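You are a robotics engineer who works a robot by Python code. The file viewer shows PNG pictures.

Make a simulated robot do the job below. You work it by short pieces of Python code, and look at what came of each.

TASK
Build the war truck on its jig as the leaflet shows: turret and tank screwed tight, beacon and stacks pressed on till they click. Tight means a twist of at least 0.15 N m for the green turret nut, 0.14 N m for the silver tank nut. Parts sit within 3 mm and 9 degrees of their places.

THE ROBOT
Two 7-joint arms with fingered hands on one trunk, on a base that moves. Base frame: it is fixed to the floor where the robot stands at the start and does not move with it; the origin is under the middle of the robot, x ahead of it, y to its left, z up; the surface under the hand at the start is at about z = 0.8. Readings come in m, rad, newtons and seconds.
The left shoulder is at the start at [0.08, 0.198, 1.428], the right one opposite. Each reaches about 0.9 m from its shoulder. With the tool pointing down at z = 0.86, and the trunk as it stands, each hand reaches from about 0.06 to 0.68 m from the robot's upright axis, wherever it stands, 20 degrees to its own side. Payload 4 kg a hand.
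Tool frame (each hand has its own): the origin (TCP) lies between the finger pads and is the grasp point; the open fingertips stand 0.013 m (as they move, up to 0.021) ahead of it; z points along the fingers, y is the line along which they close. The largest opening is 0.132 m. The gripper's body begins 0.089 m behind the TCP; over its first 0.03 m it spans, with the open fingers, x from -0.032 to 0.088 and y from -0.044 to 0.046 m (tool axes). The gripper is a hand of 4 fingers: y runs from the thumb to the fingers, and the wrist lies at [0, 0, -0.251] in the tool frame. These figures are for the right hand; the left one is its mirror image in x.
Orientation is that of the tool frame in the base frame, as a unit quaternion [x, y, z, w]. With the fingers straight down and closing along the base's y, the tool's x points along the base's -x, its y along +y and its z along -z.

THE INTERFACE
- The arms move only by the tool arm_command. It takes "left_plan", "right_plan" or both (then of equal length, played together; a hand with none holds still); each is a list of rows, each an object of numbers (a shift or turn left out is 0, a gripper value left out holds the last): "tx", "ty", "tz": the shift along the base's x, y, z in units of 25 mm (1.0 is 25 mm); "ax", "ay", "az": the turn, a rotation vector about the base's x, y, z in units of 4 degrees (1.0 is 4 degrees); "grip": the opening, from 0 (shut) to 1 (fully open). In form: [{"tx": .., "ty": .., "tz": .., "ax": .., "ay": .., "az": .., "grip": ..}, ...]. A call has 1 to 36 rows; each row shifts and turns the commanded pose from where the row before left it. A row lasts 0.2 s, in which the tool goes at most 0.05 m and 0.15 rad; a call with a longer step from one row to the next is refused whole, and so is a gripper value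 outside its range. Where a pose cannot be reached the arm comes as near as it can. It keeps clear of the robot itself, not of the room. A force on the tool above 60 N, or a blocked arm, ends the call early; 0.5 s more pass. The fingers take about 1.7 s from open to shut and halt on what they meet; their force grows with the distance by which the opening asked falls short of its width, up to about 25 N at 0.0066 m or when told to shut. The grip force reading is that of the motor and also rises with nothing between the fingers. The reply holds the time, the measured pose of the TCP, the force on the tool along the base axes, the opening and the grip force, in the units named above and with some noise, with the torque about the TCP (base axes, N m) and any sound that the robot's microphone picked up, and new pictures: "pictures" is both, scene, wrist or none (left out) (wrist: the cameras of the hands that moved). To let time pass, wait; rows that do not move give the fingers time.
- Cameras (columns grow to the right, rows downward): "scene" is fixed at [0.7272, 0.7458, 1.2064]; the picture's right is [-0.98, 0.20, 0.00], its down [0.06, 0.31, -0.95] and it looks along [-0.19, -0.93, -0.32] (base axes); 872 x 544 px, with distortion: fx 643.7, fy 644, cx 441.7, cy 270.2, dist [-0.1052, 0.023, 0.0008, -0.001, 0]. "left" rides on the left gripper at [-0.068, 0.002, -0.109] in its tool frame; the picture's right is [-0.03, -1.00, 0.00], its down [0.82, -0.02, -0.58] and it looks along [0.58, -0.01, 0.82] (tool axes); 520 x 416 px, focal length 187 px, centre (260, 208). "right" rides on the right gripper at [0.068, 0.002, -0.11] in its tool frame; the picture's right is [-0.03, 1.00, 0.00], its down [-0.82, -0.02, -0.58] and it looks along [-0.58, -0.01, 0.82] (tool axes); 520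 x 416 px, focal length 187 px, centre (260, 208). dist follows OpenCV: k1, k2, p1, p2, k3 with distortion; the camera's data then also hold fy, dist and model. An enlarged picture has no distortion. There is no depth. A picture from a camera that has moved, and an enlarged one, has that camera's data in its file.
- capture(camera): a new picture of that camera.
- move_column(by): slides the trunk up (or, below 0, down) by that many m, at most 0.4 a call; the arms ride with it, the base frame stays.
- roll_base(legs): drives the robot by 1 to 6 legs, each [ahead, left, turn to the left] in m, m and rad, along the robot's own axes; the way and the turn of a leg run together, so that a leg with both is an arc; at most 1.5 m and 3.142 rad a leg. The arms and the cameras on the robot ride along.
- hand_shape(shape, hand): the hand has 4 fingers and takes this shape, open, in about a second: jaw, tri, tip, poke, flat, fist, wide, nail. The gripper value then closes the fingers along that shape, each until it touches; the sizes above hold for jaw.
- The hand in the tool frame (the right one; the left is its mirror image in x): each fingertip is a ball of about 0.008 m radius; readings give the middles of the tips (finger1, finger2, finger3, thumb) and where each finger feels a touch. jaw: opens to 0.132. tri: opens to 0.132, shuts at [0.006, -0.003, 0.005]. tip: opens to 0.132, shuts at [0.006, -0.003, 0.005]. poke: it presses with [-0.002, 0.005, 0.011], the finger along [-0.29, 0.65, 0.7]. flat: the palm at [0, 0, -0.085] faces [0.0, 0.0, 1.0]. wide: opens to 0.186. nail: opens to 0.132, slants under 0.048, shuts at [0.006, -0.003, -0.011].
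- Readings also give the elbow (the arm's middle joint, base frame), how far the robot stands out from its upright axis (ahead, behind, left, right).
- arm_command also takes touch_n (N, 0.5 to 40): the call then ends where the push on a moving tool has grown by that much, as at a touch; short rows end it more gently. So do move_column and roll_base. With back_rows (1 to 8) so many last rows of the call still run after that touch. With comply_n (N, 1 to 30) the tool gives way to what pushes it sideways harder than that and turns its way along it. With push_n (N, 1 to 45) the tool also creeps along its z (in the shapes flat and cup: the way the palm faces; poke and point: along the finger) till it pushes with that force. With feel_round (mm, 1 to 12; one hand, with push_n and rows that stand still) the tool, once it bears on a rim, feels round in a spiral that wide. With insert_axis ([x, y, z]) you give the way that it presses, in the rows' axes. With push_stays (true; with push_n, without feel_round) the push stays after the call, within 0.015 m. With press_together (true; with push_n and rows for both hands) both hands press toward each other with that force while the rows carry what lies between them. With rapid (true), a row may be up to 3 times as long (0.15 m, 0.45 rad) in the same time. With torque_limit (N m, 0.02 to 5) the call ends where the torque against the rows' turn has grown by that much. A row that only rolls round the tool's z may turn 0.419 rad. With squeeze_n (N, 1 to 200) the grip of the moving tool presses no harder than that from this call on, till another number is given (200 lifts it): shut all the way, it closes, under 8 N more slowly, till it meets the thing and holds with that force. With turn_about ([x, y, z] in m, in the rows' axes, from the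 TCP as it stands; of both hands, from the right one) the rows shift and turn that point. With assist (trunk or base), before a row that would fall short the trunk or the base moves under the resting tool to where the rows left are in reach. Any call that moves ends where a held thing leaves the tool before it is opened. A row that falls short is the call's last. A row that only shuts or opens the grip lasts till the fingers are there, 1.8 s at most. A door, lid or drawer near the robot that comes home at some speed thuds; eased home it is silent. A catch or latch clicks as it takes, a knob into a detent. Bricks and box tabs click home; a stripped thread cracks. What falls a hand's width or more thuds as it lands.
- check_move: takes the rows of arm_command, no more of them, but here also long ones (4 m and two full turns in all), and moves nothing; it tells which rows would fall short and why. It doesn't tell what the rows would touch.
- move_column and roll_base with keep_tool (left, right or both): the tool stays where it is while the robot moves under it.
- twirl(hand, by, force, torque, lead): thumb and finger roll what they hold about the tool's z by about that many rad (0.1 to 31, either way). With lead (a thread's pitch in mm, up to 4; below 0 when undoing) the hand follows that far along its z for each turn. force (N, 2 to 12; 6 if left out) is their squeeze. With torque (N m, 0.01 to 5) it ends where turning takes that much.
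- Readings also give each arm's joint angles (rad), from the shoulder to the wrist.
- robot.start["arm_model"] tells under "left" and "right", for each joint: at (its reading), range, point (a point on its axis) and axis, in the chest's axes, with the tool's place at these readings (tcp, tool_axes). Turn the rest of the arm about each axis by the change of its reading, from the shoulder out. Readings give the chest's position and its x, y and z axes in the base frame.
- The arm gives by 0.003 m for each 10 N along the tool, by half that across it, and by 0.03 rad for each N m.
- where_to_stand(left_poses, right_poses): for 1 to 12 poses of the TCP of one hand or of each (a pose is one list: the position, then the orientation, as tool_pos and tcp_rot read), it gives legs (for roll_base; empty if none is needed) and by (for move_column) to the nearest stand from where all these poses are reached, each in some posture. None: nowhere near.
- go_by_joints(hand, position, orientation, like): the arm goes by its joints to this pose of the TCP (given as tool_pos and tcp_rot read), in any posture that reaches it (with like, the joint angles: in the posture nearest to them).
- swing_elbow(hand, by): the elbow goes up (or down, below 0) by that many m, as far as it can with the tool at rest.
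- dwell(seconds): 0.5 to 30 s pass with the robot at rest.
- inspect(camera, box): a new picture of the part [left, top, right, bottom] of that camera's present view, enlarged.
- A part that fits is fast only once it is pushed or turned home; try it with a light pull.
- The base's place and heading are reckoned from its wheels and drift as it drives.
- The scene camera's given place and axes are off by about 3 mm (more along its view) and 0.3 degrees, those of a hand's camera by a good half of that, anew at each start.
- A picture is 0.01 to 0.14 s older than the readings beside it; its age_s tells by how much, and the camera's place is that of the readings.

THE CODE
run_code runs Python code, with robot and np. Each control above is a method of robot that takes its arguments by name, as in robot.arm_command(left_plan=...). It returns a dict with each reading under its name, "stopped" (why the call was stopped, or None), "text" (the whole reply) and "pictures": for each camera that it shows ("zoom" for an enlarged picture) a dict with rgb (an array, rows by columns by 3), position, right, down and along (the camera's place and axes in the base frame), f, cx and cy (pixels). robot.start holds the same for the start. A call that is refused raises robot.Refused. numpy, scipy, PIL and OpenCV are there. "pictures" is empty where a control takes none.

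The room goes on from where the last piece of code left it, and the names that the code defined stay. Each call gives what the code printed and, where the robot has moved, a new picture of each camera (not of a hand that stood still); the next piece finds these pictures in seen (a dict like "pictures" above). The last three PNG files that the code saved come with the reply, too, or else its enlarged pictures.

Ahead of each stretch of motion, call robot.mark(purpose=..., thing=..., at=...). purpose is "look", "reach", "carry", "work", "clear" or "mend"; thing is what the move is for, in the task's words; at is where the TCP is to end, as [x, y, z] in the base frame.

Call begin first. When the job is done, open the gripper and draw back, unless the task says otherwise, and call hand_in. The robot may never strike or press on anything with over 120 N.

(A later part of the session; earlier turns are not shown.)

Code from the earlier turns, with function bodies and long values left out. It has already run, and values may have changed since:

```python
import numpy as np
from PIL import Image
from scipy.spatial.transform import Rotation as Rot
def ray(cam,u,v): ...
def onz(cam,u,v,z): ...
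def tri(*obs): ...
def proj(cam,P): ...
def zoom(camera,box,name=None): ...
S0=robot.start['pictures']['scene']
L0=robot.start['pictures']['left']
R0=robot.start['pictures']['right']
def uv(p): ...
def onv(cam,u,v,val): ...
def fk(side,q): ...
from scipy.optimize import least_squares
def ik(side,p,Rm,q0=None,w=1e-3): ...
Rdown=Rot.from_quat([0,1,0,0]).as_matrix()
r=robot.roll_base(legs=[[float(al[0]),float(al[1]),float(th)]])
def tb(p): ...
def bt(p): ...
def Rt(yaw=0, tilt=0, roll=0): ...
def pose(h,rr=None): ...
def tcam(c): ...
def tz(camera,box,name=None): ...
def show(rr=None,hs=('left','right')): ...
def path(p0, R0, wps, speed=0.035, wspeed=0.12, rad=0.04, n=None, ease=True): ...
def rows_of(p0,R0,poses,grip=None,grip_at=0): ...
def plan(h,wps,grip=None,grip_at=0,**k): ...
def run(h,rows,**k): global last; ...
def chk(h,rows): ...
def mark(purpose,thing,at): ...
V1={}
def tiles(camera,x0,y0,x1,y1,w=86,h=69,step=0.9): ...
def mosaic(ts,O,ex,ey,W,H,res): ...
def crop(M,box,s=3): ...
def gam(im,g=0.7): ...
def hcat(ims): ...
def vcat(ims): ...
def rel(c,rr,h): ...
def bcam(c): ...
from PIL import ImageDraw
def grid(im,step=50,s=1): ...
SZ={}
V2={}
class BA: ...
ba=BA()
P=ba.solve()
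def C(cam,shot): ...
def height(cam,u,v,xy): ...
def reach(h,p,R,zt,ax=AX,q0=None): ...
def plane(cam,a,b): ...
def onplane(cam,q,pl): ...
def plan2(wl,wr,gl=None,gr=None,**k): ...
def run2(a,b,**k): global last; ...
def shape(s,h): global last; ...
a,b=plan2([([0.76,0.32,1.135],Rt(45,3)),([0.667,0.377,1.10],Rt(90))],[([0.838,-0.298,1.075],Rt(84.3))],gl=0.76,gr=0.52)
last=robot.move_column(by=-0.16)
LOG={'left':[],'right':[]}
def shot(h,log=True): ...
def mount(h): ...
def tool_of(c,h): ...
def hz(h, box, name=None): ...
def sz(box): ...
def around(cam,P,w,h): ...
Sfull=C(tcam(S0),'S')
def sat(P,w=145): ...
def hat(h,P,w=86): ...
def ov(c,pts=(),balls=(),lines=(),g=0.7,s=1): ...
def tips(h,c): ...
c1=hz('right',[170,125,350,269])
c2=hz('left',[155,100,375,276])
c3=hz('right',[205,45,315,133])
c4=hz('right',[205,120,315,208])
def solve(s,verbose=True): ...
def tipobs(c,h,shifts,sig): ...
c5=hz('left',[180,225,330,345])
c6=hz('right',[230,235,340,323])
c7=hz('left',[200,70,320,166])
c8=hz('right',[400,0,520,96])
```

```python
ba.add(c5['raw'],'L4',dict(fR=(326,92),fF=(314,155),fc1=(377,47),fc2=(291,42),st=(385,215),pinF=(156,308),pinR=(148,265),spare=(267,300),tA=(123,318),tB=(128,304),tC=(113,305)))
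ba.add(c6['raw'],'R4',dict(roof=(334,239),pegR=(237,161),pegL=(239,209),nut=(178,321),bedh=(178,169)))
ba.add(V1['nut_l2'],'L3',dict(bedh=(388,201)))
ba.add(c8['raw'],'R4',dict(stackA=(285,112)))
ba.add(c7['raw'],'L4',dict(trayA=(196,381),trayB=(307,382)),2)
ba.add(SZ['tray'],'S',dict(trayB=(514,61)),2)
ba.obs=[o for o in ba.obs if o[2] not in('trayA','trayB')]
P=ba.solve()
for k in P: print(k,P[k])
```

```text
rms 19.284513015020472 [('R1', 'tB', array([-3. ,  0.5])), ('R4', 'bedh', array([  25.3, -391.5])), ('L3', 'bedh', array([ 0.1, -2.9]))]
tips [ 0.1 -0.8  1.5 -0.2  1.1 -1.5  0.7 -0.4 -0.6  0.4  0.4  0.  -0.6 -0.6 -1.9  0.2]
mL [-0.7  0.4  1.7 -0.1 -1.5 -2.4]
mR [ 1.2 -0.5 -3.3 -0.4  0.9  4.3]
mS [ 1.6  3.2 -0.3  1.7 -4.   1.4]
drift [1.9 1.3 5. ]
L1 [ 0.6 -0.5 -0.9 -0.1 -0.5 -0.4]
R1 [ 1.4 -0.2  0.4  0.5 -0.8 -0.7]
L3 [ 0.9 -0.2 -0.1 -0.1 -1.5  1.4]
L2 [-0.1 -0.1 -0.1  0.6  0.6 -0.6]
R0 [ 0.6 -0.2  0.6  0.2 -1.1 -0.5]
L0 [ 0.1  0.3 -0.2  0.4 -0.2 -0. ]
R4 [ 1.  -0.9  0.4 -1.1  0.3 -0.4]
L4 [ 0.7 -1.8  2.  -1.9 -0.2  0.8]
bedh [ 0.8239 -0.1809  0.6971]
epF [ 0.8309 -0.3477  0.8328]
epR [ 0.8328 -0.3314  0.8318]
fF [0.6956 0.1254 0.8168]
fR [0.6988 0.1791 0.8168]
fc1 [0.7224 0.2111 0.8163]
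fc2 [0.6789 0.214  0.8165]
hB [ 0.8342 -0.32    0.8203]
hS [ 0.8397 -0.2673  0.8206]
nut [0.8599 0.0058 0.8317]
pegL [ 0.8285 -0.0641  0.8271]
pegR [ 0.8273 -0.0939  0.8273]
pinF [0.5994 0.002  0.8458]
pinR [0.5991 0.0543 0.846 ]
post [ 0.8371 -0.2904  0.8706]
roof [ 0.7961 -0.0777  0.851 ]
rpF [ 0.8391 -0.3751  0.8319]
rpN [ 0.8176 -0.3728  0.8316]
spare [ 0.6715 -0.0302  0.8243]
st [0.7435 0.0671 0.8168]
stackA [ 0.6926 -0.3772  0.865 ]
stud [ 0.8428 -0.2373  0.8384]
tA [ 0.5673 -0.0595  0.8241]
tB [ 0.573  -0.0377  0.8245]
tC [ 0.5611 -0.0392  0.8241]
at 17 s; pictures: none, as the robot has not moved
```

```python
ba.pts.pop('bedh');P=ba.solve(False);print({k:(ba.x[k]*1000).round(1) for k in('mL','mR','mS')})
for k in ('hB','hS','post','stud','pinF','pinR','bedh','roof','pegL','pegR'): print(k,P[k])
k3=C(c3['raw'],'R4');k4=C(c4['raw'],'R4');k1=C(c1['raw'],'R4');zc=0.8204
ch={}
ch['hB']=onz(k4,251,58,zc);ch['hS']=P['hS']
for n,q in dict(noseA=(163,29),noseB=(316,24),cornA=(122,93),cornB=(362,88)).items(): ch[n]=onz(k3,*q,zc)
for n,q in dict(rearA=(217,285),rearB=(308,284)).items(): ch[n]=onz(k1,*q,zc)
for n,q in dict(slot1=(164,193),slot2=(323,188),slot3=(323,223),slot4=(167,228),lugF1=(154,296),lugF2=(157,338),lugF3=(341,292),lugF4=(340,335)).items(): ch[n]=onz(k3,*q,zc+0.006)
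for n,q in dict(railA1=(168,76),railA2=(182,249),railB1=(334,73),railB2=(332,246),lugM1=(186,322),lugM2=(188,346),lugM3=(332,319),lugM4=(331,343)).items(): ch[n]=onz(k4,*q,zc+0.006)
for n,q in dict(lugR1=(220,240),lugR2=(221,253),lugR3=(302,239),lugR4=(302,252)).items(): ch[n]=onz(k1,*q,zc+0.006)
for k in ('post','stud','rpN','rpF','epF','epR'): ch[k]=P[k]
mf=(ch['cornA']+ch['cornB'])/2;mr=(ch['rearA']+ch['rearB'])/2;d=(mf-mr)[:2];d/=np.linalg.norm(d);psi_c=np.degrees(np.arctan2(d[0],-d[1]));print('yaw',psi_c)
def frame(o,psi):
    a=np.radians(psi);return np.array(o,float),np.array([[np.sin(a),np.cos(a),0],[-np.cos(a),np.sin(a),0],[0,0,1]])   # columns: nose, left, up
def loc(F,p): return F[1].T@(np.array(p)-F[0])
def glob(F,p): return F[0]+F[1]@np.array(p,float)
FC=frame([*ch['hB'][:2],zc],psi_c)
for k in ch: print(k,(loc(FC,ch[k])*1000).round(1))
print('tool true',ba.x['R4'][:3]+c1['tp'])
```

```text
{'mL': array([-0.8,  0.1,  2.7, -1.6, -4.2, -3.9]), 'mR': array([ 1.7, -0.8, -3.1,  0.8,  1.2,  4.2]), 'mS': array([ 1.7,  2.7, -3.3, -0.2, -3.2,  0.5])}
hB [ 0.8329 -0.3189  0.8179]
hS [ 0.8382 -0.2658  0.8182]
post [ 0.8359 -0.2891  0.8684]
stud [ 0.8414 -0.2357  0.8362]
pinF [0.5974 0.0038 0.8443]
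pinR [0.597  0.0562 0.8446]
bedh [ 0.8484 -0.0781  0.8167]
roof [ 0.7945 -0.0758  0.8494]
pegL [ 0.8269 -0.0622  0.8254]
pegR [ 0.8257 -0.0921  0.8256]
yaw -6.091815962432325
hB [0. 0. 0.]
hS [-54.   -0.2  -2.2]
noseA [66.4 13.8  0. ]
noseB [ 66.4 -13.8   0. ]
cornA [57.4 22.3  0. ]
cornB [ 57.  -22.4   0. ]
rearA [-125.7   22.7    0. ]
rearB [-126.2  -22.9    0. ]
slot1 [41.8 15.3  6. ]
slot2 [ 41.8 -15.1   6. ]
slot3 [ 36.2 -15.2   6. ]
slot4 [36.1 15.2  6. ]
lugF1 [24.4 18.9  6. ]
lugF2 [16.7 19.   6. ]
lugF3 [ 24.2 -19.    6. ]
lugF4 [ 16.3 -19.    6. ]
railA1 [-1.9 18.3  6. ]
railA2 [-43.1  18.3   6. ]
railB1 [ -2.2 -18.2   6. ]
railB2 [-43.2 -18.7   6. ]
lugM1 [-63.6  18.9   6. ]
lugM2 [-70.9  18.9   6. ]
lugM3 [-63.7 -19.1   6. ]
lugM4 [-70.9 -19.    6. ]
lugR1 [-93.8  18.7   6. ]
lugR2 [-101.2   18.7    6. ]
lugR3 [-94.2 -18.9   6. ]
lugR4 [-101.6  -19.     6. ]
post [-30.6  -0.1  48. ]
stud [-84.3  -0.2  15.8]
rpN [ 54.  -10.8   8.7]
rpF [53.9 11.   8.9]
epF [27.4 -0.1  9.9]
epR [10.9 -0.   9. ]
tool true [ 0.835  -0.2972  0.916 ]
at 17 s; pictures: none, as the robot has not moved
```

```python
Sfull=C(tcam(S0),'S')
s1=sat([0.835,-0.297,0.895]);s2=sat([0.668,0.377,0.94],170)
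c1n=hz('right',[170,125,350,269]);c2n=hz('left',[155,100,375,276])
za_=hz('right',[150,135,236,235]);zb_=hz('right',[290,135,376,235])
vcat([ov(s1,balls=[(t,0.008) for t in tips('right',c1n)],g=0.6),ov(s2,balls=[(t,0.008) for t in tips('left',c2n)],g=0.6),hcat([ov(z,balls=[(t,0.008) for t in tips('right',c1n)],g=0.6) for z in(za_,zb_)])]).save('a.png')
```

```text
at 17 s; pictures: a.png
```

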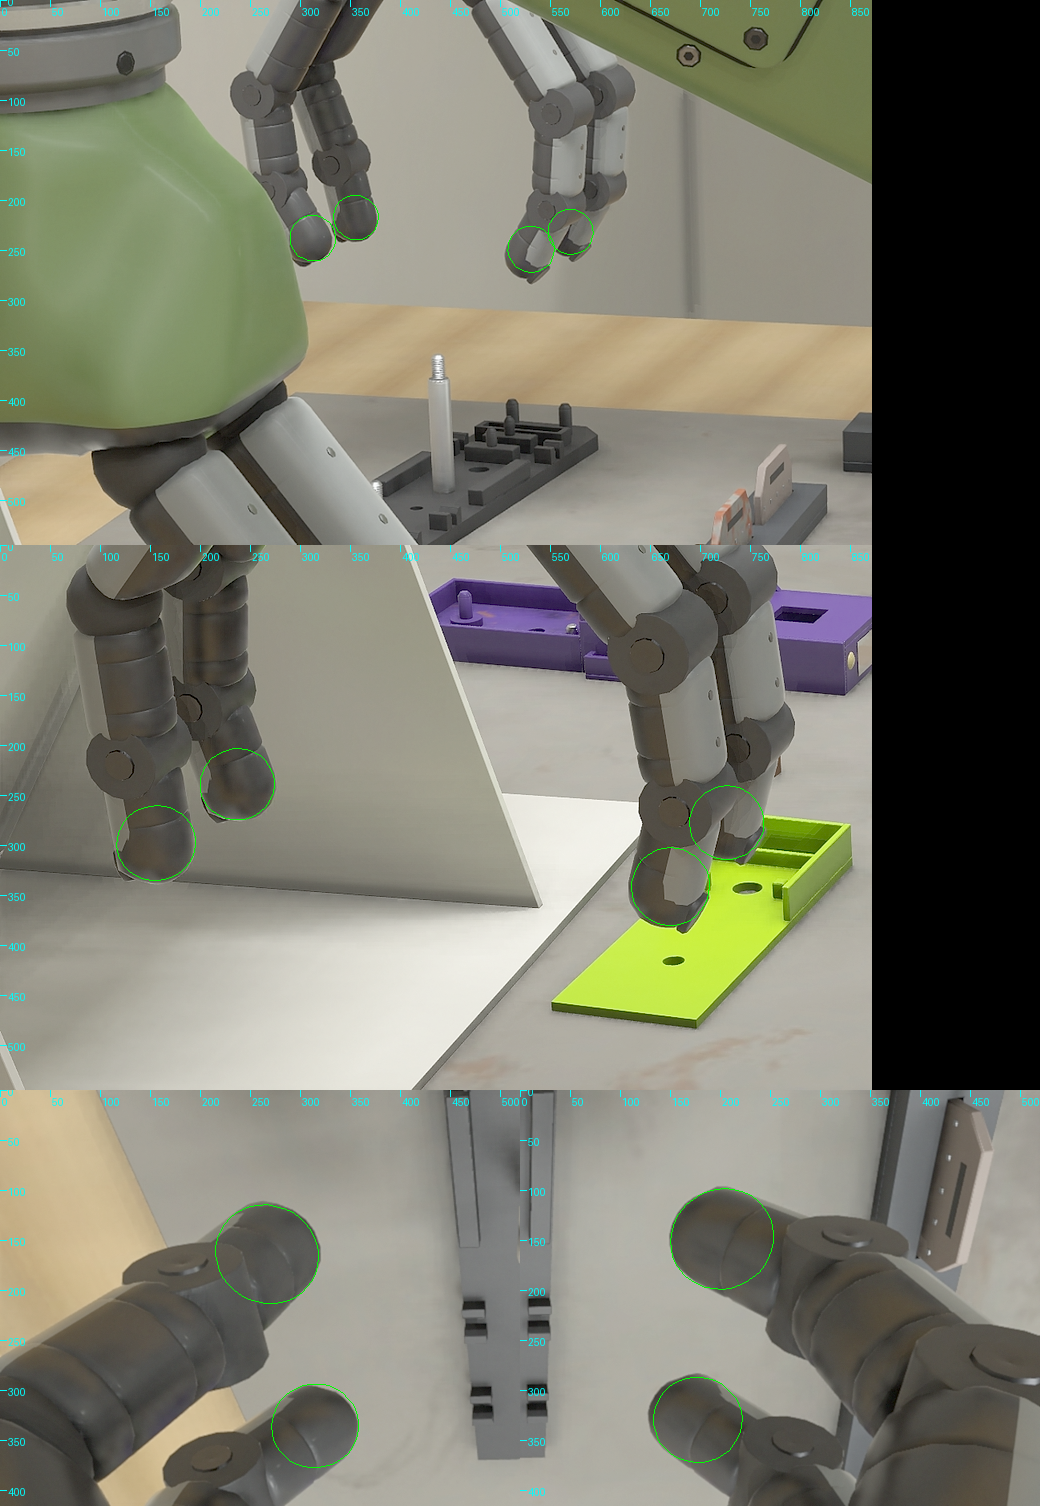

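```python
zc=0.818;MAT=0.8128
ch={}
ch['hB']=onz(k4,251,58,zc);ch['hS']=P['hS']
for n,q in dict(noseA=(163,29),noseB=(316,24),cornA=(122,93),cornB=(362,88)).items(): ch[n]=onz(k3,*q,zc)
for n,q in dict(rearA=(217,285),rearB=(308,284)).items(): ch[n]=onz(k1,*q,zc)
for n,q in dict(slot1=(164,193),slot2=(323,188),slot3=(323,223),slot4=(167,228),lugF1=(154,296),lugF2=(157,338),lugF3=(341,292),lugF4=(340,335)).items(): ch[n]=onz(k3,*q,zc+0.006)
for n,q in dict(railA1=(168,76),railA2=(182,249),railB1=(334,73),railB2=(332,246),lugM1=(186,322),lugM2=(188,346),lugM3=(332,319),lugM4=(331,343)).items(): ch[n]=onz(k4,*q,zc+0.006)
for n,q in dict(lugR1=(220,240),lugR2=(221,253),lugR3=(302,239),lugR4=(302,252)).items(): ch[n]=onz(k1,*q,zc+0.006)
for k in ('post','stud','rpN','rpF','epF','epR'): ch[k]=P[k]
FC=frame([*ch['hB'][:2],zc],psi_c);CH={k:loc(FC,ch[k]) for k in ch}
print({k:tuple((v*1000).round(1).tolist()) for k,v in CH.items()})
# commanded-pose tracking: shifts are planned from the best estimate of where the tool is
EST={}
def est(h):
    c=hz(h,[0,0,520,416]);shot(h);return c['tp'],c['tR']
def plan(h,wps,grip=None,grip_at=0,start=None,**k):
    p0,R0=start or est(h);return rows_of(p0,R0,path(p0,R0,wps,**k),grip,grip_at)
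g=glob(FC,[-0.0232,0,0]);g[2]=MAT+0.016;print(g)
mark('reach','chassis',g)
rows=plan('right',[(g+[0,0,0.03],Rt(90+psi_c)),(g,None)],speed=0.022,rad=0.02,grip=0.47)
run('right',rows)
c=hz('right',[150,90,370,266]);s=sat(g)
vcat([ov(c,g=0.55,balls=[(t,0.008) for t in tips('right',c)]),ov(s,g=0.6)]).save('a.png');print(c['tp'])
```

```text
{'hB': (0.0, 0.0, 0.0), 'hS': (-53.4, -0.2, 0.2), 'noseA': (67.1, 14.0, 0.0), 'noseB': (67.1, -13.9, 0.0), 'cornA': (58.1, 22.6, 0.0), 'cornB': (57.7, -22.7, 0.0), 'rearA': (-127.1, 23.0, 0.0), 'rearB': (-127.7, -23.2, 0.0), 'slot1': (42.3, 15.5, 6.0), 'slot2': (42.3, -15.3, 6.0), 'slot3': (36.6, -15.4, 6.0), 'slot4': (36.5, 15.4, 6.0), 'lugF1': (24.7, 19.1, 6.0), 'lugF2': (16.8, 19.2, 6.0), 'lugF3': (24.4, -19.2, 6.0), 'lugF4': (16.4, -19.2, 6.0), 'railA1': (-1.9, 18.5, 6.0), 'railA2': (-43.6, 18.6, 6.0), 'railB1': (-2.2, -18.4, 6.0), 'railB2': (-43.7, -18.9, 6.0), 'lugM1': (-64.4, 19.1, 6.0), 'lugM2': (-71.7, 19.1, 6.0), 'lugM3': (-64.5, -19.3, 6.0), 'lugM4': (-71.8, -19.2, 6.0), 'lugR1': (-94.9, 18.9, 6.0), 'lugR2': (-102.5, 19.0, 6.0), 'lugR3': (-95.3, -19.1, 6.0), 'lugR4': (-102.8, -19.2, 6.0), 'post': (-30.1, -0.1, 50.4), 'stud': (-83.7, -0.2, 18.2), 'rpN': (54.6, -10.8, 11.1), 'rpF': (54.5, 11.0, 11.3), 'epF': (27.9, -0.2, 12.3), 'epR': (11.4, -0.0, 11.4)}
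[ 0.8352 -0.2959  0.8288]
t 18.6 stopped: None
right [ 0.8348 -0.2978  0.8259] yaw,pitch,roll [84.2  0.2 -0.3] F [-0.6 -0.2  0.3] M [0.01 0.02 0.02] w 0.0617 gf 0.0 q [ 0.23  0.95  0.13  0.45  2.55  1.86 -0.72]
["right joints allow a turn about the tool's z of: [3.665, -2.269]"]
[ 0.8354 -0.2978  0.8266]
at 19 s; pictures: scene, right, a.png
```

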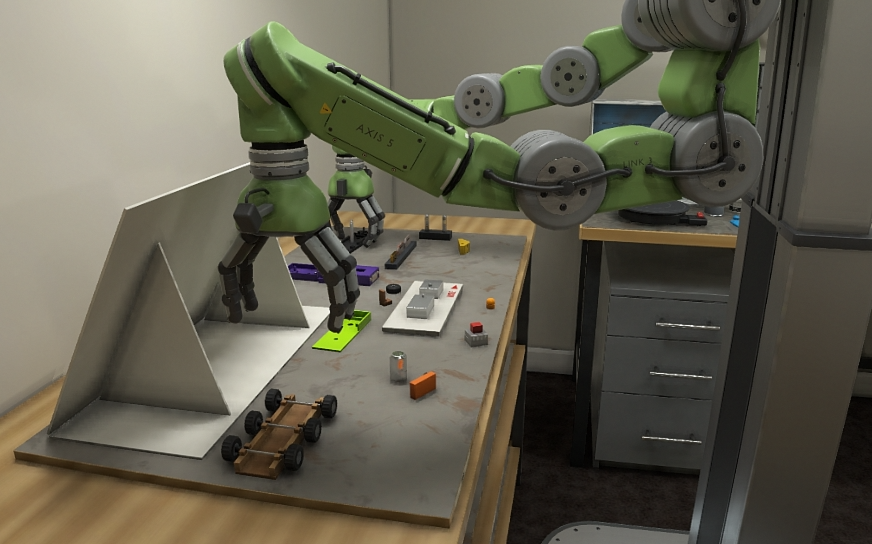

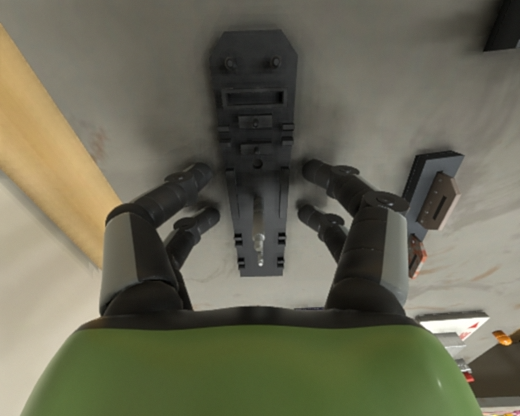

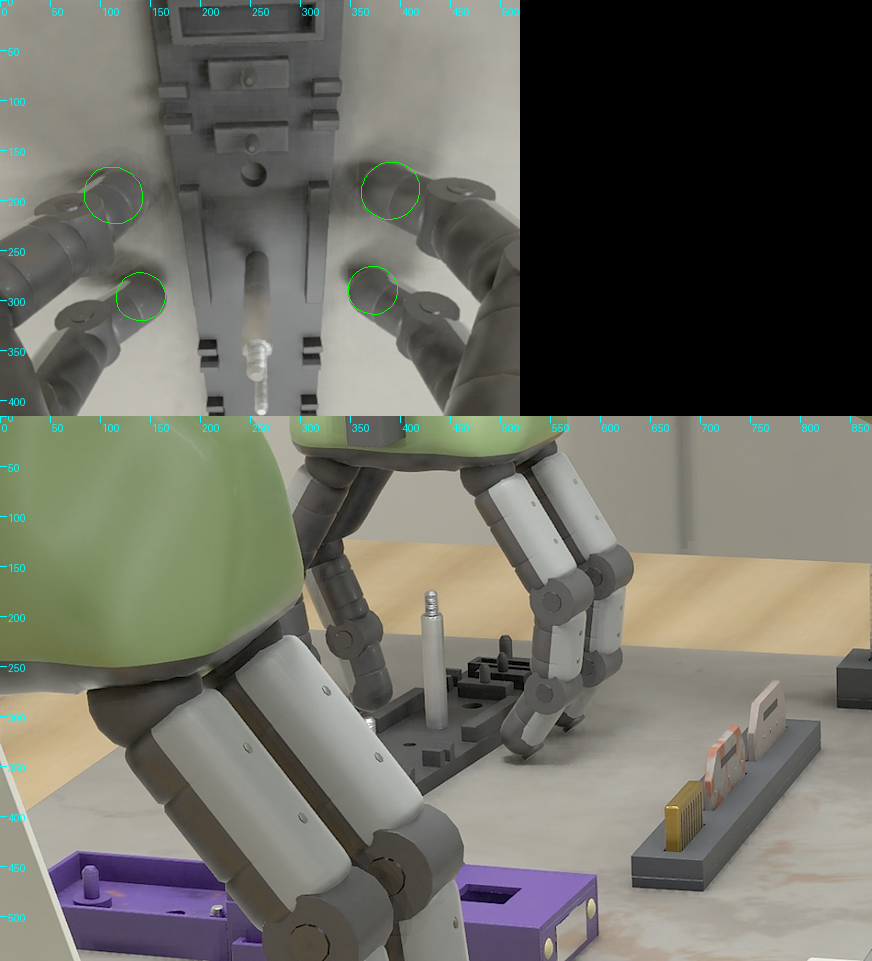

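```python
def moved(c,x):
    d=dict(c);Rr=Rot.from_rotvec(x[3:]).as_matrix();o=c['tp']
    d['position']=o+Rr@(c['position']-o)+x[:3]
    for k in('right','down','along'): d[k]=Rr@c[k]
    d['tp']=o+x[:3];d['tR']=Rr@c['tR'];return d
def pnp(obs,sp=0.001,sr=0.003,sig=1.5,quiet=False):
    # obs: list of (cam,[(P,(u,v)),...]) all from one stand of one hand; returns the correction
    def f(x):
        return np.r_[np.concatenate([(proj(moved(c,x),p)-q)/sig for c,L in obs for p,q in L]),x[:3]/sp,x[3:]/sr]
    so=least_squares(f,np.zeros(6),x_scale=1e-3)
    if not quiet: print('pnp',(so.x*1000).round(1),'res',(so.fun[:-6]*sig).round(1))
    return so.x
x=pnp([(c,[(ch['hB'],(253,174)),(ch['epF'],(249,79)),(ch['epR'],(251,148)),(ch['post'],(258,376)),(ch['stud'],(262,412)),(ch['railA1'],(189,191)),(ch['railB1'],(319,188))])])
cc=moved(c,x);print(cc['tp'],loc(FC,cc['tp']),[(loc(FC,t)*1000).round(1) for t in tips('right',cc)])
ov(s,balls=[(t,0.008) for t in tips('right',cc)],g=0.6).crop((280,150,650,380)).resize((1110,690)).save('a.png')
```

```text
pnp [-0.1  0.7  1.2 -0.2  0.7 -1.6] res [ 0.5  0.2  0.8 -0.1  0.9  0.2 -1.   0.8 -0.4  0.1 -0.9 -0.5  0.  -0. ]
[ 0.8353 -0.2971  0.8279] [-0.0221  0.0002  0.0099] [array([ -4.1, -38.9,   5.3]), array([-39.9, -38.4,   4.2]), array([-40.1,  39. ,   4.4]), array([-3.5, 40.1,  4.7])]
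at 19 s; pictures: a.png
```

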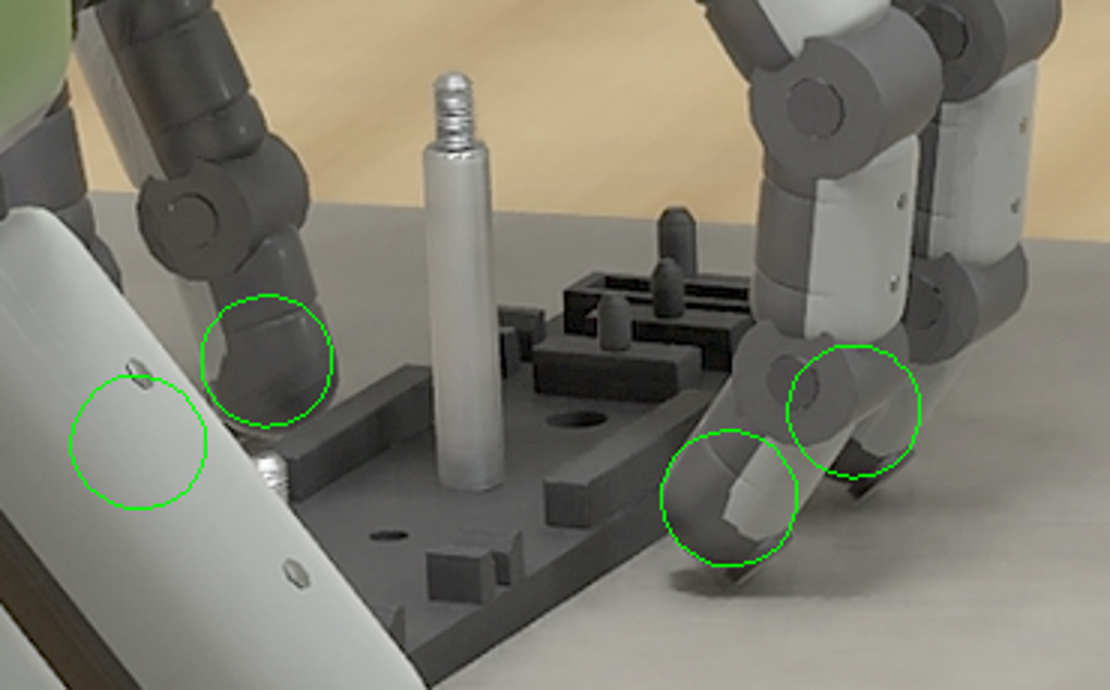

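```python
run('right',[dict(grip=0.0)],squeeze_n=14)
print(last['right_fingertips']);print([l for l in last['text'].split('\n') if 'touch' in l])
c=hz('right',[190,100,330,212]);cb=hz('right',[190,180,330,292])
hcat([ov(c,g=0.5,pts=[ch[k] for k in('hB','epF','epR','railA1','railB1')]),ov(cb,g=0.5,pts=[ch[k] for k in('post','stud','hS','rearA','rearB')])]).save('a.png')
```

```text
t 20.1 stopped: None
right [ 0.8352 -0.2978  0.8261] yaw,pitch,roll [84.2  0.2 -0.3] F [-0.3  0.5  0.8] M [-0.03  0.01 -0.02] w 0.0393 gf 14.0 q [ 0.23  0.95  0.13  0.45  2.55  1.86 -0.72]
["right joints allow a turn about the tool's z of: [3.665, -2.269]"]
[[0.0177, 0.0296, 0.0046], [-0.0179, 0.0287, 0.005], [-0.0181, -0.0257, 0.0048], [0.0179, -0.026, 0.0054]]
['right_touch: [[0.0178, 0.0225, 0.0044], [-0.0187, 0.0235, 0.0051], [-0.018, -0.0212, 0.0048], [0.018, -0.0201, 0.0053]]']
at 20 s; pictures: scene, right, a.png
```

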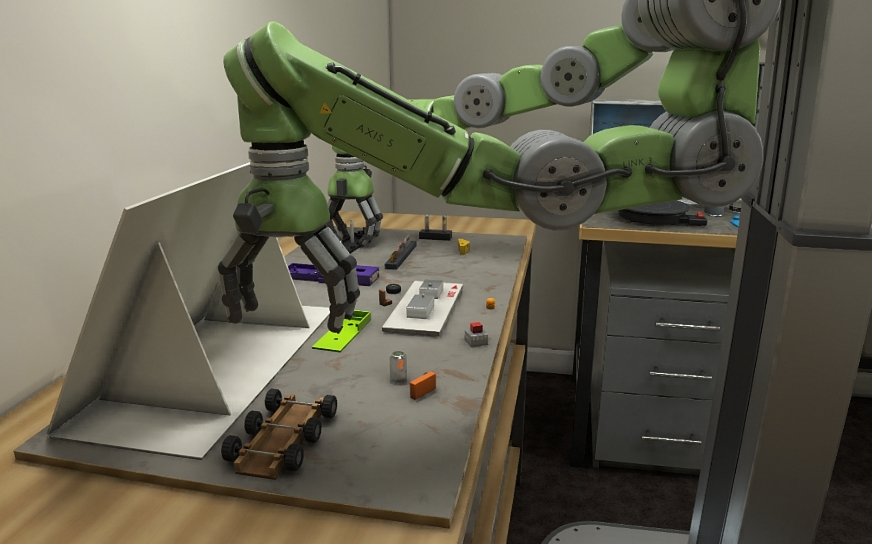

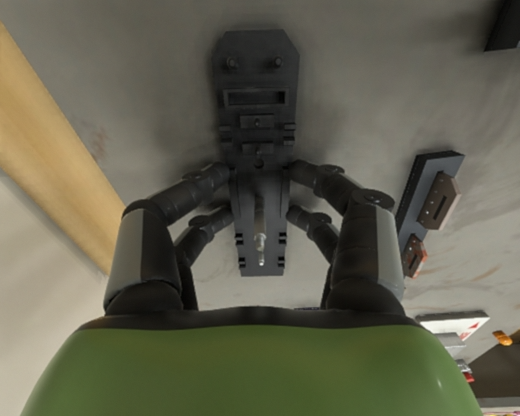

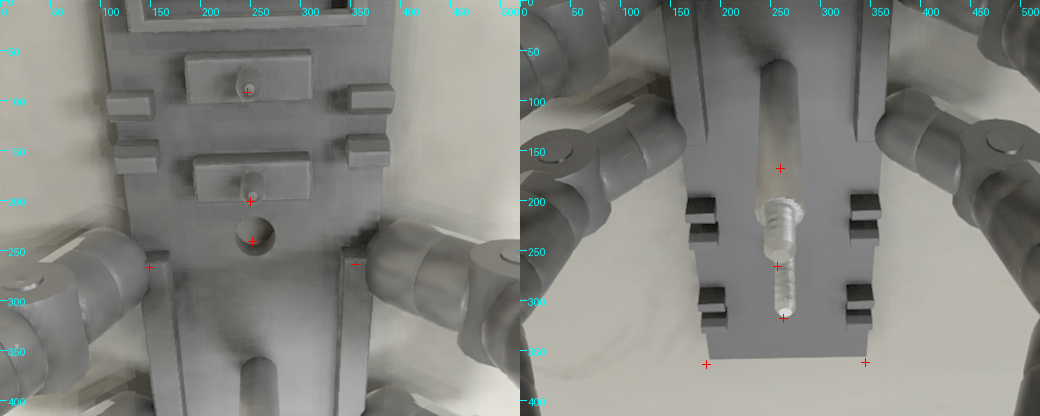

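```python
x=pnp([(c,[(ch['hB'],(255,236)),(ch['epF'],(249,88)),(ch['epR'],(253,196))]),(cb,[(ch['stud'],(265,313)),(ch['rearA'],(189,359)),(ch['rearB'],(347,357)),(ch['post'],(259,259))])],sp=0.002,sr=0.01)
cc=moved(c,x)
def relof(F,c): return c['tR'].T@(F[0]-c['tp']),c['tR'].T@F[1]
def tool_for(F,rel):
    R=F[1]@rel[1].T;return F[0]-R@rel[0],R
def part_of(c,rel): return c['tp']+c['tR']@rel[0],c['tR']@rel[1]
def eul(R): return Rot.from_matrix(R@Rdown.T).as_euler('zyx',degrees=True).round(2)
rel=relof(FC,cc);print(rel[0],eul(cc['tR']))
s_=C(SZ['jig'],'S');l_=C(V1['jig'],'L1')
print(height(s_,422,166,P['pinF']),height(s_,379,234,P['pinR']),tri((s_,402,301),(l_,119,266)),tri((s_,470,184),(l_,297,270)))
psi_j=0.45;DECK=0.8402+0.0052
FJ=frame([*P['pinF'][:2],DECK],psi_j)
pt,Rtg=tool_for(FJ,rel);print(pt,eul(Rtg))
p0,R0=est('right')
mark('carry','chassis',pt)
rows=plan('right',[(p0+[0,0,0.075],None),(pt+[0,0,0.045],Rtg),(pt+[0,0,0.011],None)],rad=0.04,speed=0.035)
chk('right',rows);run('right',rows)
```

```text
pnp [ 0.4  0.5  1.   3.6 -4.5 -1.2] res [-0.4  0.7  0.6 -0.5 -0.7  0.3  0.6 -0.3 -0.8 -0.2  0.3  0.4  0.2 -0.1]
[0.022  0.0011 0.0098] [84.1  -0.15 -0.01]
[0.5974 0.0038 0.8404] [0.5972 0.0562 0.8401] (array([0.5805, 0.101 , 0.8404]), [0.0001, 0.0001]) (array([0.5814, 0.0147, 0.8403]), [0.0002, 0.0002])
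[0.5982 0.0258 0.8552] [90.64 -0.15  0.01]
every row is in reach
right fingertips at the last pose, as now bent (base frame): [[0.529, -0.212, 0.862], [0.542, -0.179, 0.862], [0.593, -0.2, 0.863], [0.58, -0.233, 0.862]]
t 24.4 stopped: None
right [0.5983 0.0279 0.8674] yaw,pitch,roll [90.4 -0.4 -0.3] F [ 0.2  0.4 -0.7] M [-0.03 -0.    0.  ] w 0.0391 gf 14.0 q [-0.48 -0.24  1.07  1.2   2.    2.69 -0.67]
["right joints allow a turn about the tool's z of: [3.84, -2.618]"]
at 24 s; pictures: scene, right, 135_zoom.png, 137_zoom.png
```

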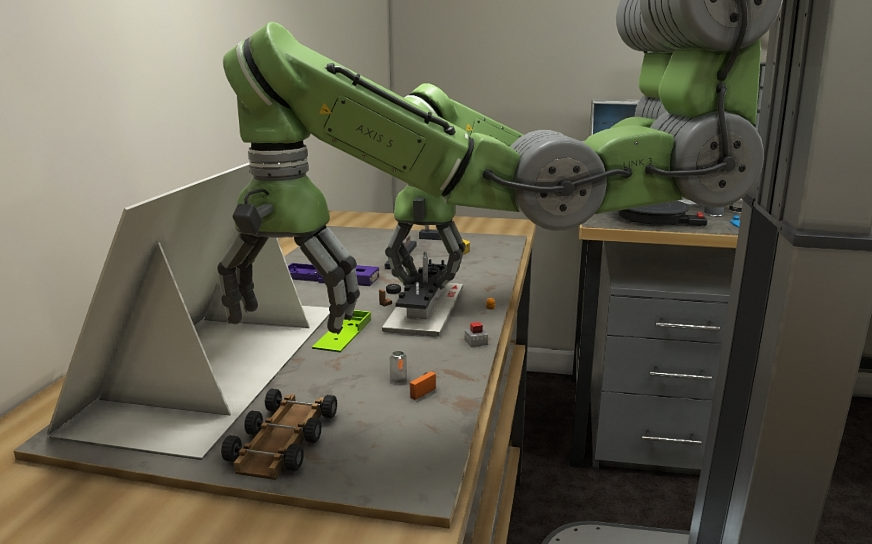

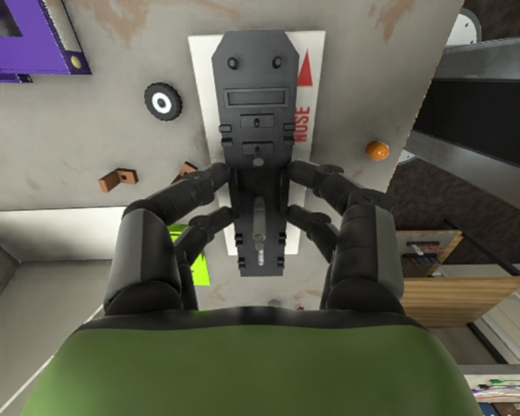

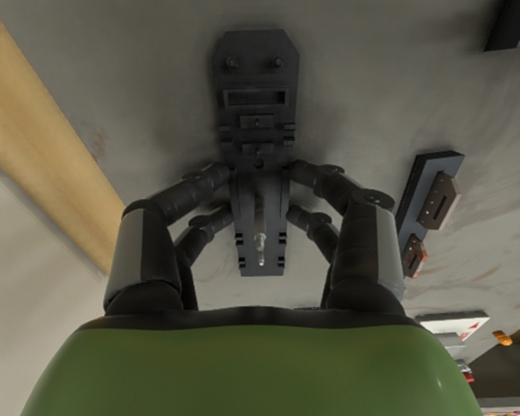

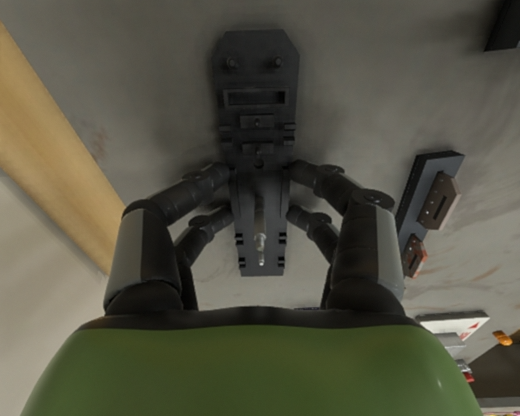

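```python
def est(h):
    c=shot(h);p1,R1=tool_of(c,h);p2,R2=pose(h)
    return (p1+p2)/2,Rot.from_matrix(np.array([R1,R2])).mean().as_matrix()
def hat(h,P,w=86): return hz(h,around(shot(h,False),P,w,int(w*0.8)))
zp=P['tA'][2];print(zp)
JP={'c_rl':onz(l_,28,132,zp),'c_fl':onz(l_,478,142,zp),'c_fr':onz(l_,442,298,zp),'c_rr':onz(l_,53,289,zp)}
for k in('tA','tB','tC'):JP[k]=P[k]
print({k:(loc(FJ,v)*1000).round(1) for k,v in JP.items()})
c=hz('right',[140,20,340,180]);cb=hz('right',[200,190,320,286]);s=sat([0.598,0.04,0.86])
Fp=part_of(c,rel)
vcat([hcat([ov(c,pts=list(JP.values())+[P['spare'],P['pinF']]),ov(cb,pts=list(JP.values()))]),ov(s,pts=[glob(Fp,CH[k]) for k in('post','stud','rearA','rearB','hS','rpN')]+[JP['c_rl'],JP['c_rr']])]).save('a.png')
```

```text
0.8226402584141366
{'c_rl': array([-136.7,   43.4,  -22.8]), 'c_fl': array([ 68.6,  44.2, -22.8]), 'c_fr': array([ 68.8, -42.6, -22.8]), 'c_rr': array([-136.9,  -42.9,  -22.8]), 'tA': array([ 61.3, -32.7, -22.8]), 'tB': array([ 39.5, -26.8, -22.4]), 'tC': array([ 40.9, -38.8, -22.8])}
at 24 s; pictures: a.png
```

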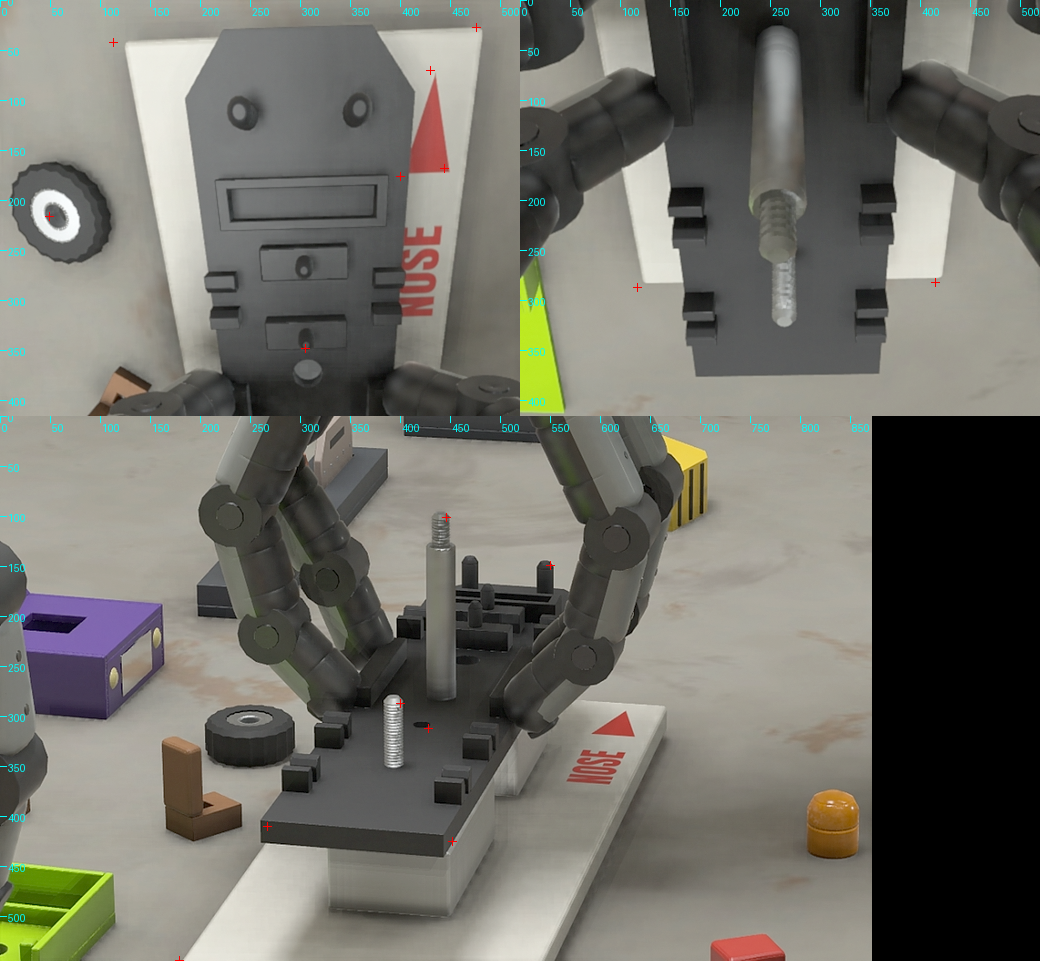

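```python
def pnp(obs,sobs=(),sp=0.001,sr=0.003,sig=1.5,quiet=False):
    # obs: [(handcam,[(world point,pixel)])]; sobs: [(scenecam,[(point in tool frame,pixel)])]
    c0=obs[0][0]
    def f(x):
        m=moved(c0,x)
        a=[(proj(moved(c,x),p)-q)/sig for c,L in obs for p,q in L]+[(proj(sc,m['tp']+m['tR']@p)-q)/sig for sc,L in sobs for p,q in L]
        return np.r_[np.concatenate(a) if a else [],x[:3]/sp,x[3:]/sr]
    so=least_squares(f,np.zeros(6),x_scale=1e-3,loss='soft_l1',f_scale=1.5)
    if not quiet: print('pnp',(so.x*1000).round(1),'res',(so.fun[:-6]*sig).round(1))
    return so.x
def intool(rel,p): return rel[0]+rel[1]@np.array(p)
def off(Fp,Ft):
    print('part vs place: mm',(loc(Ft,Fp[0])*1000).round(2),'deg',np.degrees(Rot.from_matrix(Ft[1].T@Fp[1]).as_rotvec()).round(2))
x=pnp([(c,[(JP['c_fl'],(125,42)),(JP['c_fr'],(482,30)),(JP['tA'],(435,71)),(JP['tC'],(449,171)),(P['spare'],(56,216))]),(cb,[(JP['c_rl'],(125,283)),(JP['c_rr'],(421,277))])],
 [(s,[(intool(rel,CH[k]),q) for k,q in dict(post=(441,98),stud=(393,282),rearA=(261,405),rearB=(444,420),hS=(421,308),rpN=(545,147)).items()])])
cc=moved(c,x);off(part_of(cc,rel),FJ);print(cc['tp'],eul(cc['tR']))
Image.new('RGB',(8,8)).save('a.png')
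```

```text
pnp [ 1.7 -0.2  1.1  2.   0.5 -0.9] res [-3.4  1.5  0.1 -1.7  1.7  0.1  1.  -2.4  0.9  0.2 -0.9  0.8  0.2  2.  -0.8 -0.8  1.1 -0.2 -0.6  0.1  1.1  0.   1.3 -0.2 -0.5 -1.4]
part vs place: mm [-2.03  0.63 12.73] deg [ 0.11 -0.07 -0.18]
[0.5989 0.0279 0.8679] [90.46 -0.26 -0.06]
at 24 s; pictures: a.png
```

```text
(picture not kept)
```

```python
def toward(h,c,rel,Ft,dz,n=3,**k):
    pt,Rg=tool_for(Ft,rel)
    return rows_of(c['tp'],c['tR'],path(c['tp'],c['tR'],[(pt+[0,0,dz],Rg)],n=n,ease=False),**k)
run('right',toward('right',cc,rel,FJ,0.0062,n=2))
c=hz('right',[140,20,340,180]);cb=hz('right',[200,190,320,286]);s=sat([0.598,0.04,0.86])
Fp=part_of(c,rel)
vcat([hcat([ov(c,pts=list(JP.values())+[P['spare'],P['pinF']]),ov(cb,pts=list(JP.values()))]),ov(s,pts=[glob(Fp,CH[k]) for k in('post','stud','rearA','rearB','hS','rpN')]).crop((0,50,872,500))]).save('a.png')
```

```text
t 25.3 stopped: None
right [0.5972 0.0254 0.8606] yaw,pitch,roll [90.4 -0.4 -0.3] F [-0.1  1.  -1.5] M [-0.01 -0.   -0.03] w 0.0391 gf 14.0 q [-0.48 -0.26  1.05  1.2   2.05  2.63 -0.62]
["right joints allow a turn about the tool's z of: [3.84, -2.618]"]
at 25 s; pictures: scene, right, a.png
```

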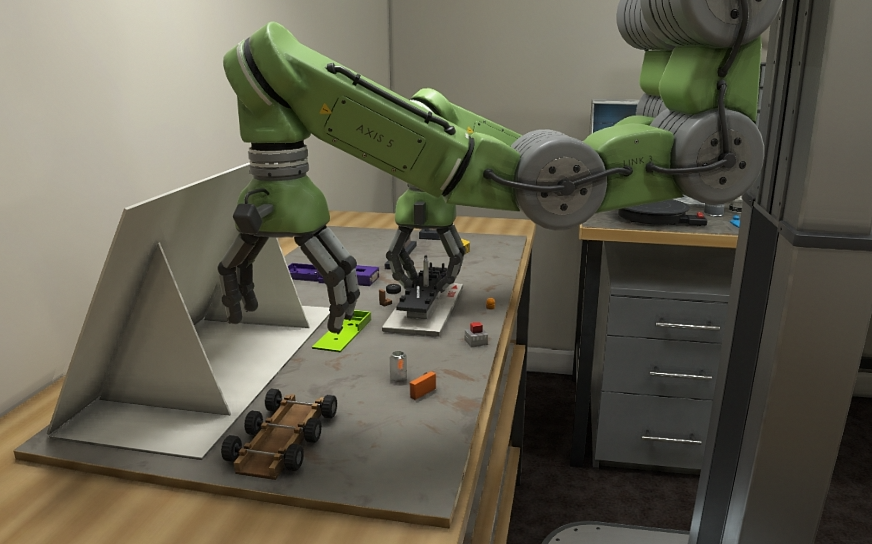

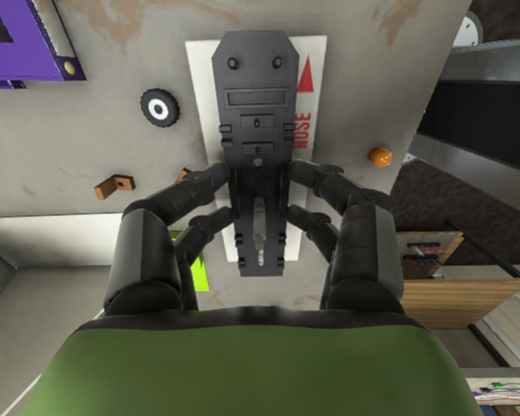

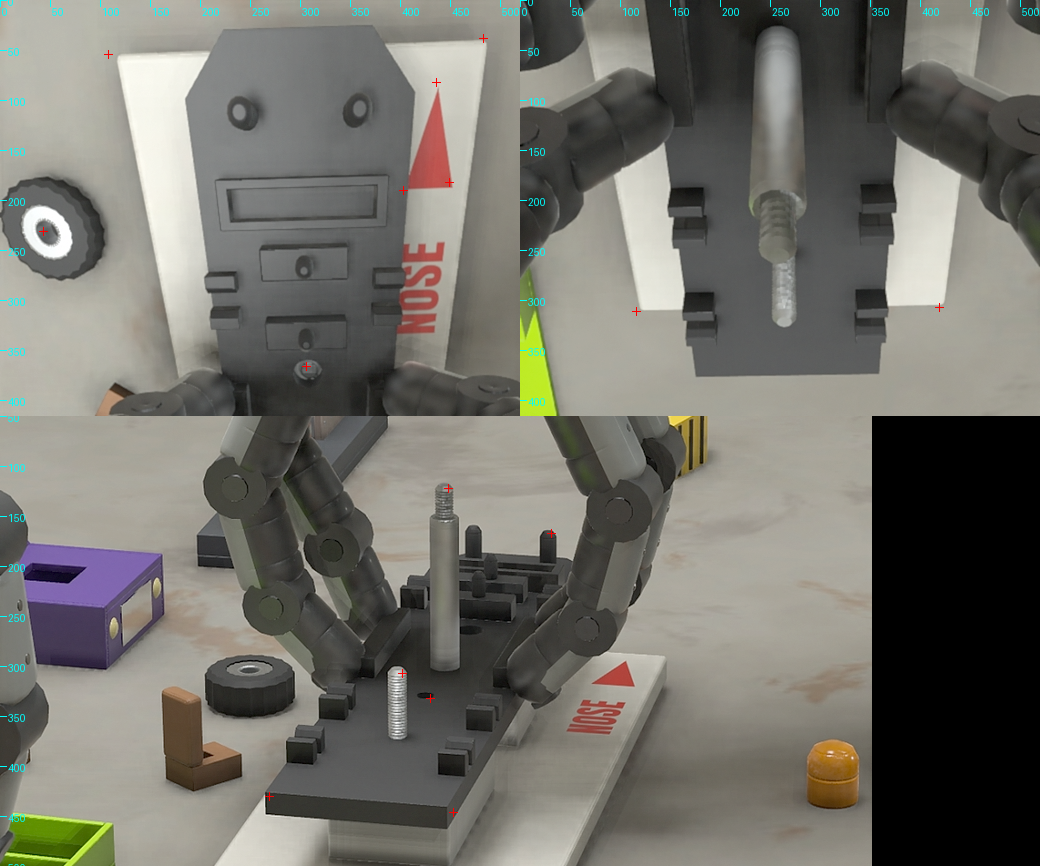

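```python
x=pnp([(c,[(JP['c_fl'],(117,56)),(JP['c_fr'],(488,43)),(JP['tA'],(438,87)),(JP['tC'],(452,187)),(P['spare'],(47,232))]),(cb,[(JP['c_rl'],(121,310)),(JP['c_rr'],(425,305))])],
 [(s,[(intool(rel,CH[k]),q) for k,q in dict(post=(444,120),stud=(397,304),rearA=(265,427),rearB=(448,442),hS=(425,330),rpN=(548,167)).items()])])
cc=moved(c,x);Fp=part_of(cc,rel);off(Fp,FJ)
def down(d,step=0.0012,dxy=(0,0),**k):
    n=int(np.ceil(abs(d)/step-1e-6));rows=[]
    for i in range(n):
        v=tb([dxy[0]*(i==0),dxy[1]*(i==0),-d/n])/0.025;rows.append(dict(tx=float(v[0]),ty=float(v[1]),tz=float(v[2]),**k))
    return rows
e=Fp[0]-FJ[0]
if np.abs(e[:2]).max()<0.001:
    run('right',down(e[2]+0.0015,dxy=-e[:2]),touch_n=3)
    c=hz('right',[190,100,330,212]);s=sat([0.598,0.04,0.85])
    vcat([ov(c,g=0.6),ov(s,pts=[glob(FJ,CH[k]) for k in('post','stud','rearA','rearB','hS','rpN')]).crop((0,50,872,500))]).save('a.png')
```

```text
pnp [ 1.2 -0.5  0.5  1.9  1.3 -0.3] res [-2.5  1.5 -0.6 -1.3  2.4 -1.5  1.7 -2.3  2.1  1.   0.6  1.1 -1.2  1.2 -0.2 -0.6  1.1 -0.1  0.3  0.2  0.9  0.3  1.1 -0.9 -0.5 -1.1]
part vs place: mm [1.3  0.45 5.62] deg [ 0.09 -0.06 -0.2 ]
at 25 s; pictures: none, as the robot has not moved
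```

```python
run('right',down(e[2]+0.0015,dxy=-e[:2]),touch_n=3)
c=hz('right',[190,100,330,212]);s=sat([0.598,0.04,0.85])
vcat([ov(c,g=0.6),ov(s,pts=[glob(FJ,CH[k]) for k in('post','stud','rearA','rearB','hS','rpN')]).crop((0,50,872,500))]).save('a.png')
```

```text
t 27.0 stopped: stopped in row 6 (right hand): the force on the tool changed by as much as was asked; the commanded pose now lies on the row's line, as far along as the tool got
right [0.5975 0.0255 0.8565] yaw,pitch,roll [90.6 -0.2  0. ] F [-1.9 -0.5 -1. ] M [0.03 0.03 0.02] w 0.039 gf 13.7 q [-0.48 -0.25  1.03  1.2   2.06  2.62 -0.61]
["right joints allow a turn about the tool's z of: [3.84, -2.618]", "stopped in row 6 (right hand): the force on the tool changed by as much as was asked; the commanded pose now lies on the row's line, as far along as the tool got"]
at 27 s; pictures: scene, right, a.png
```

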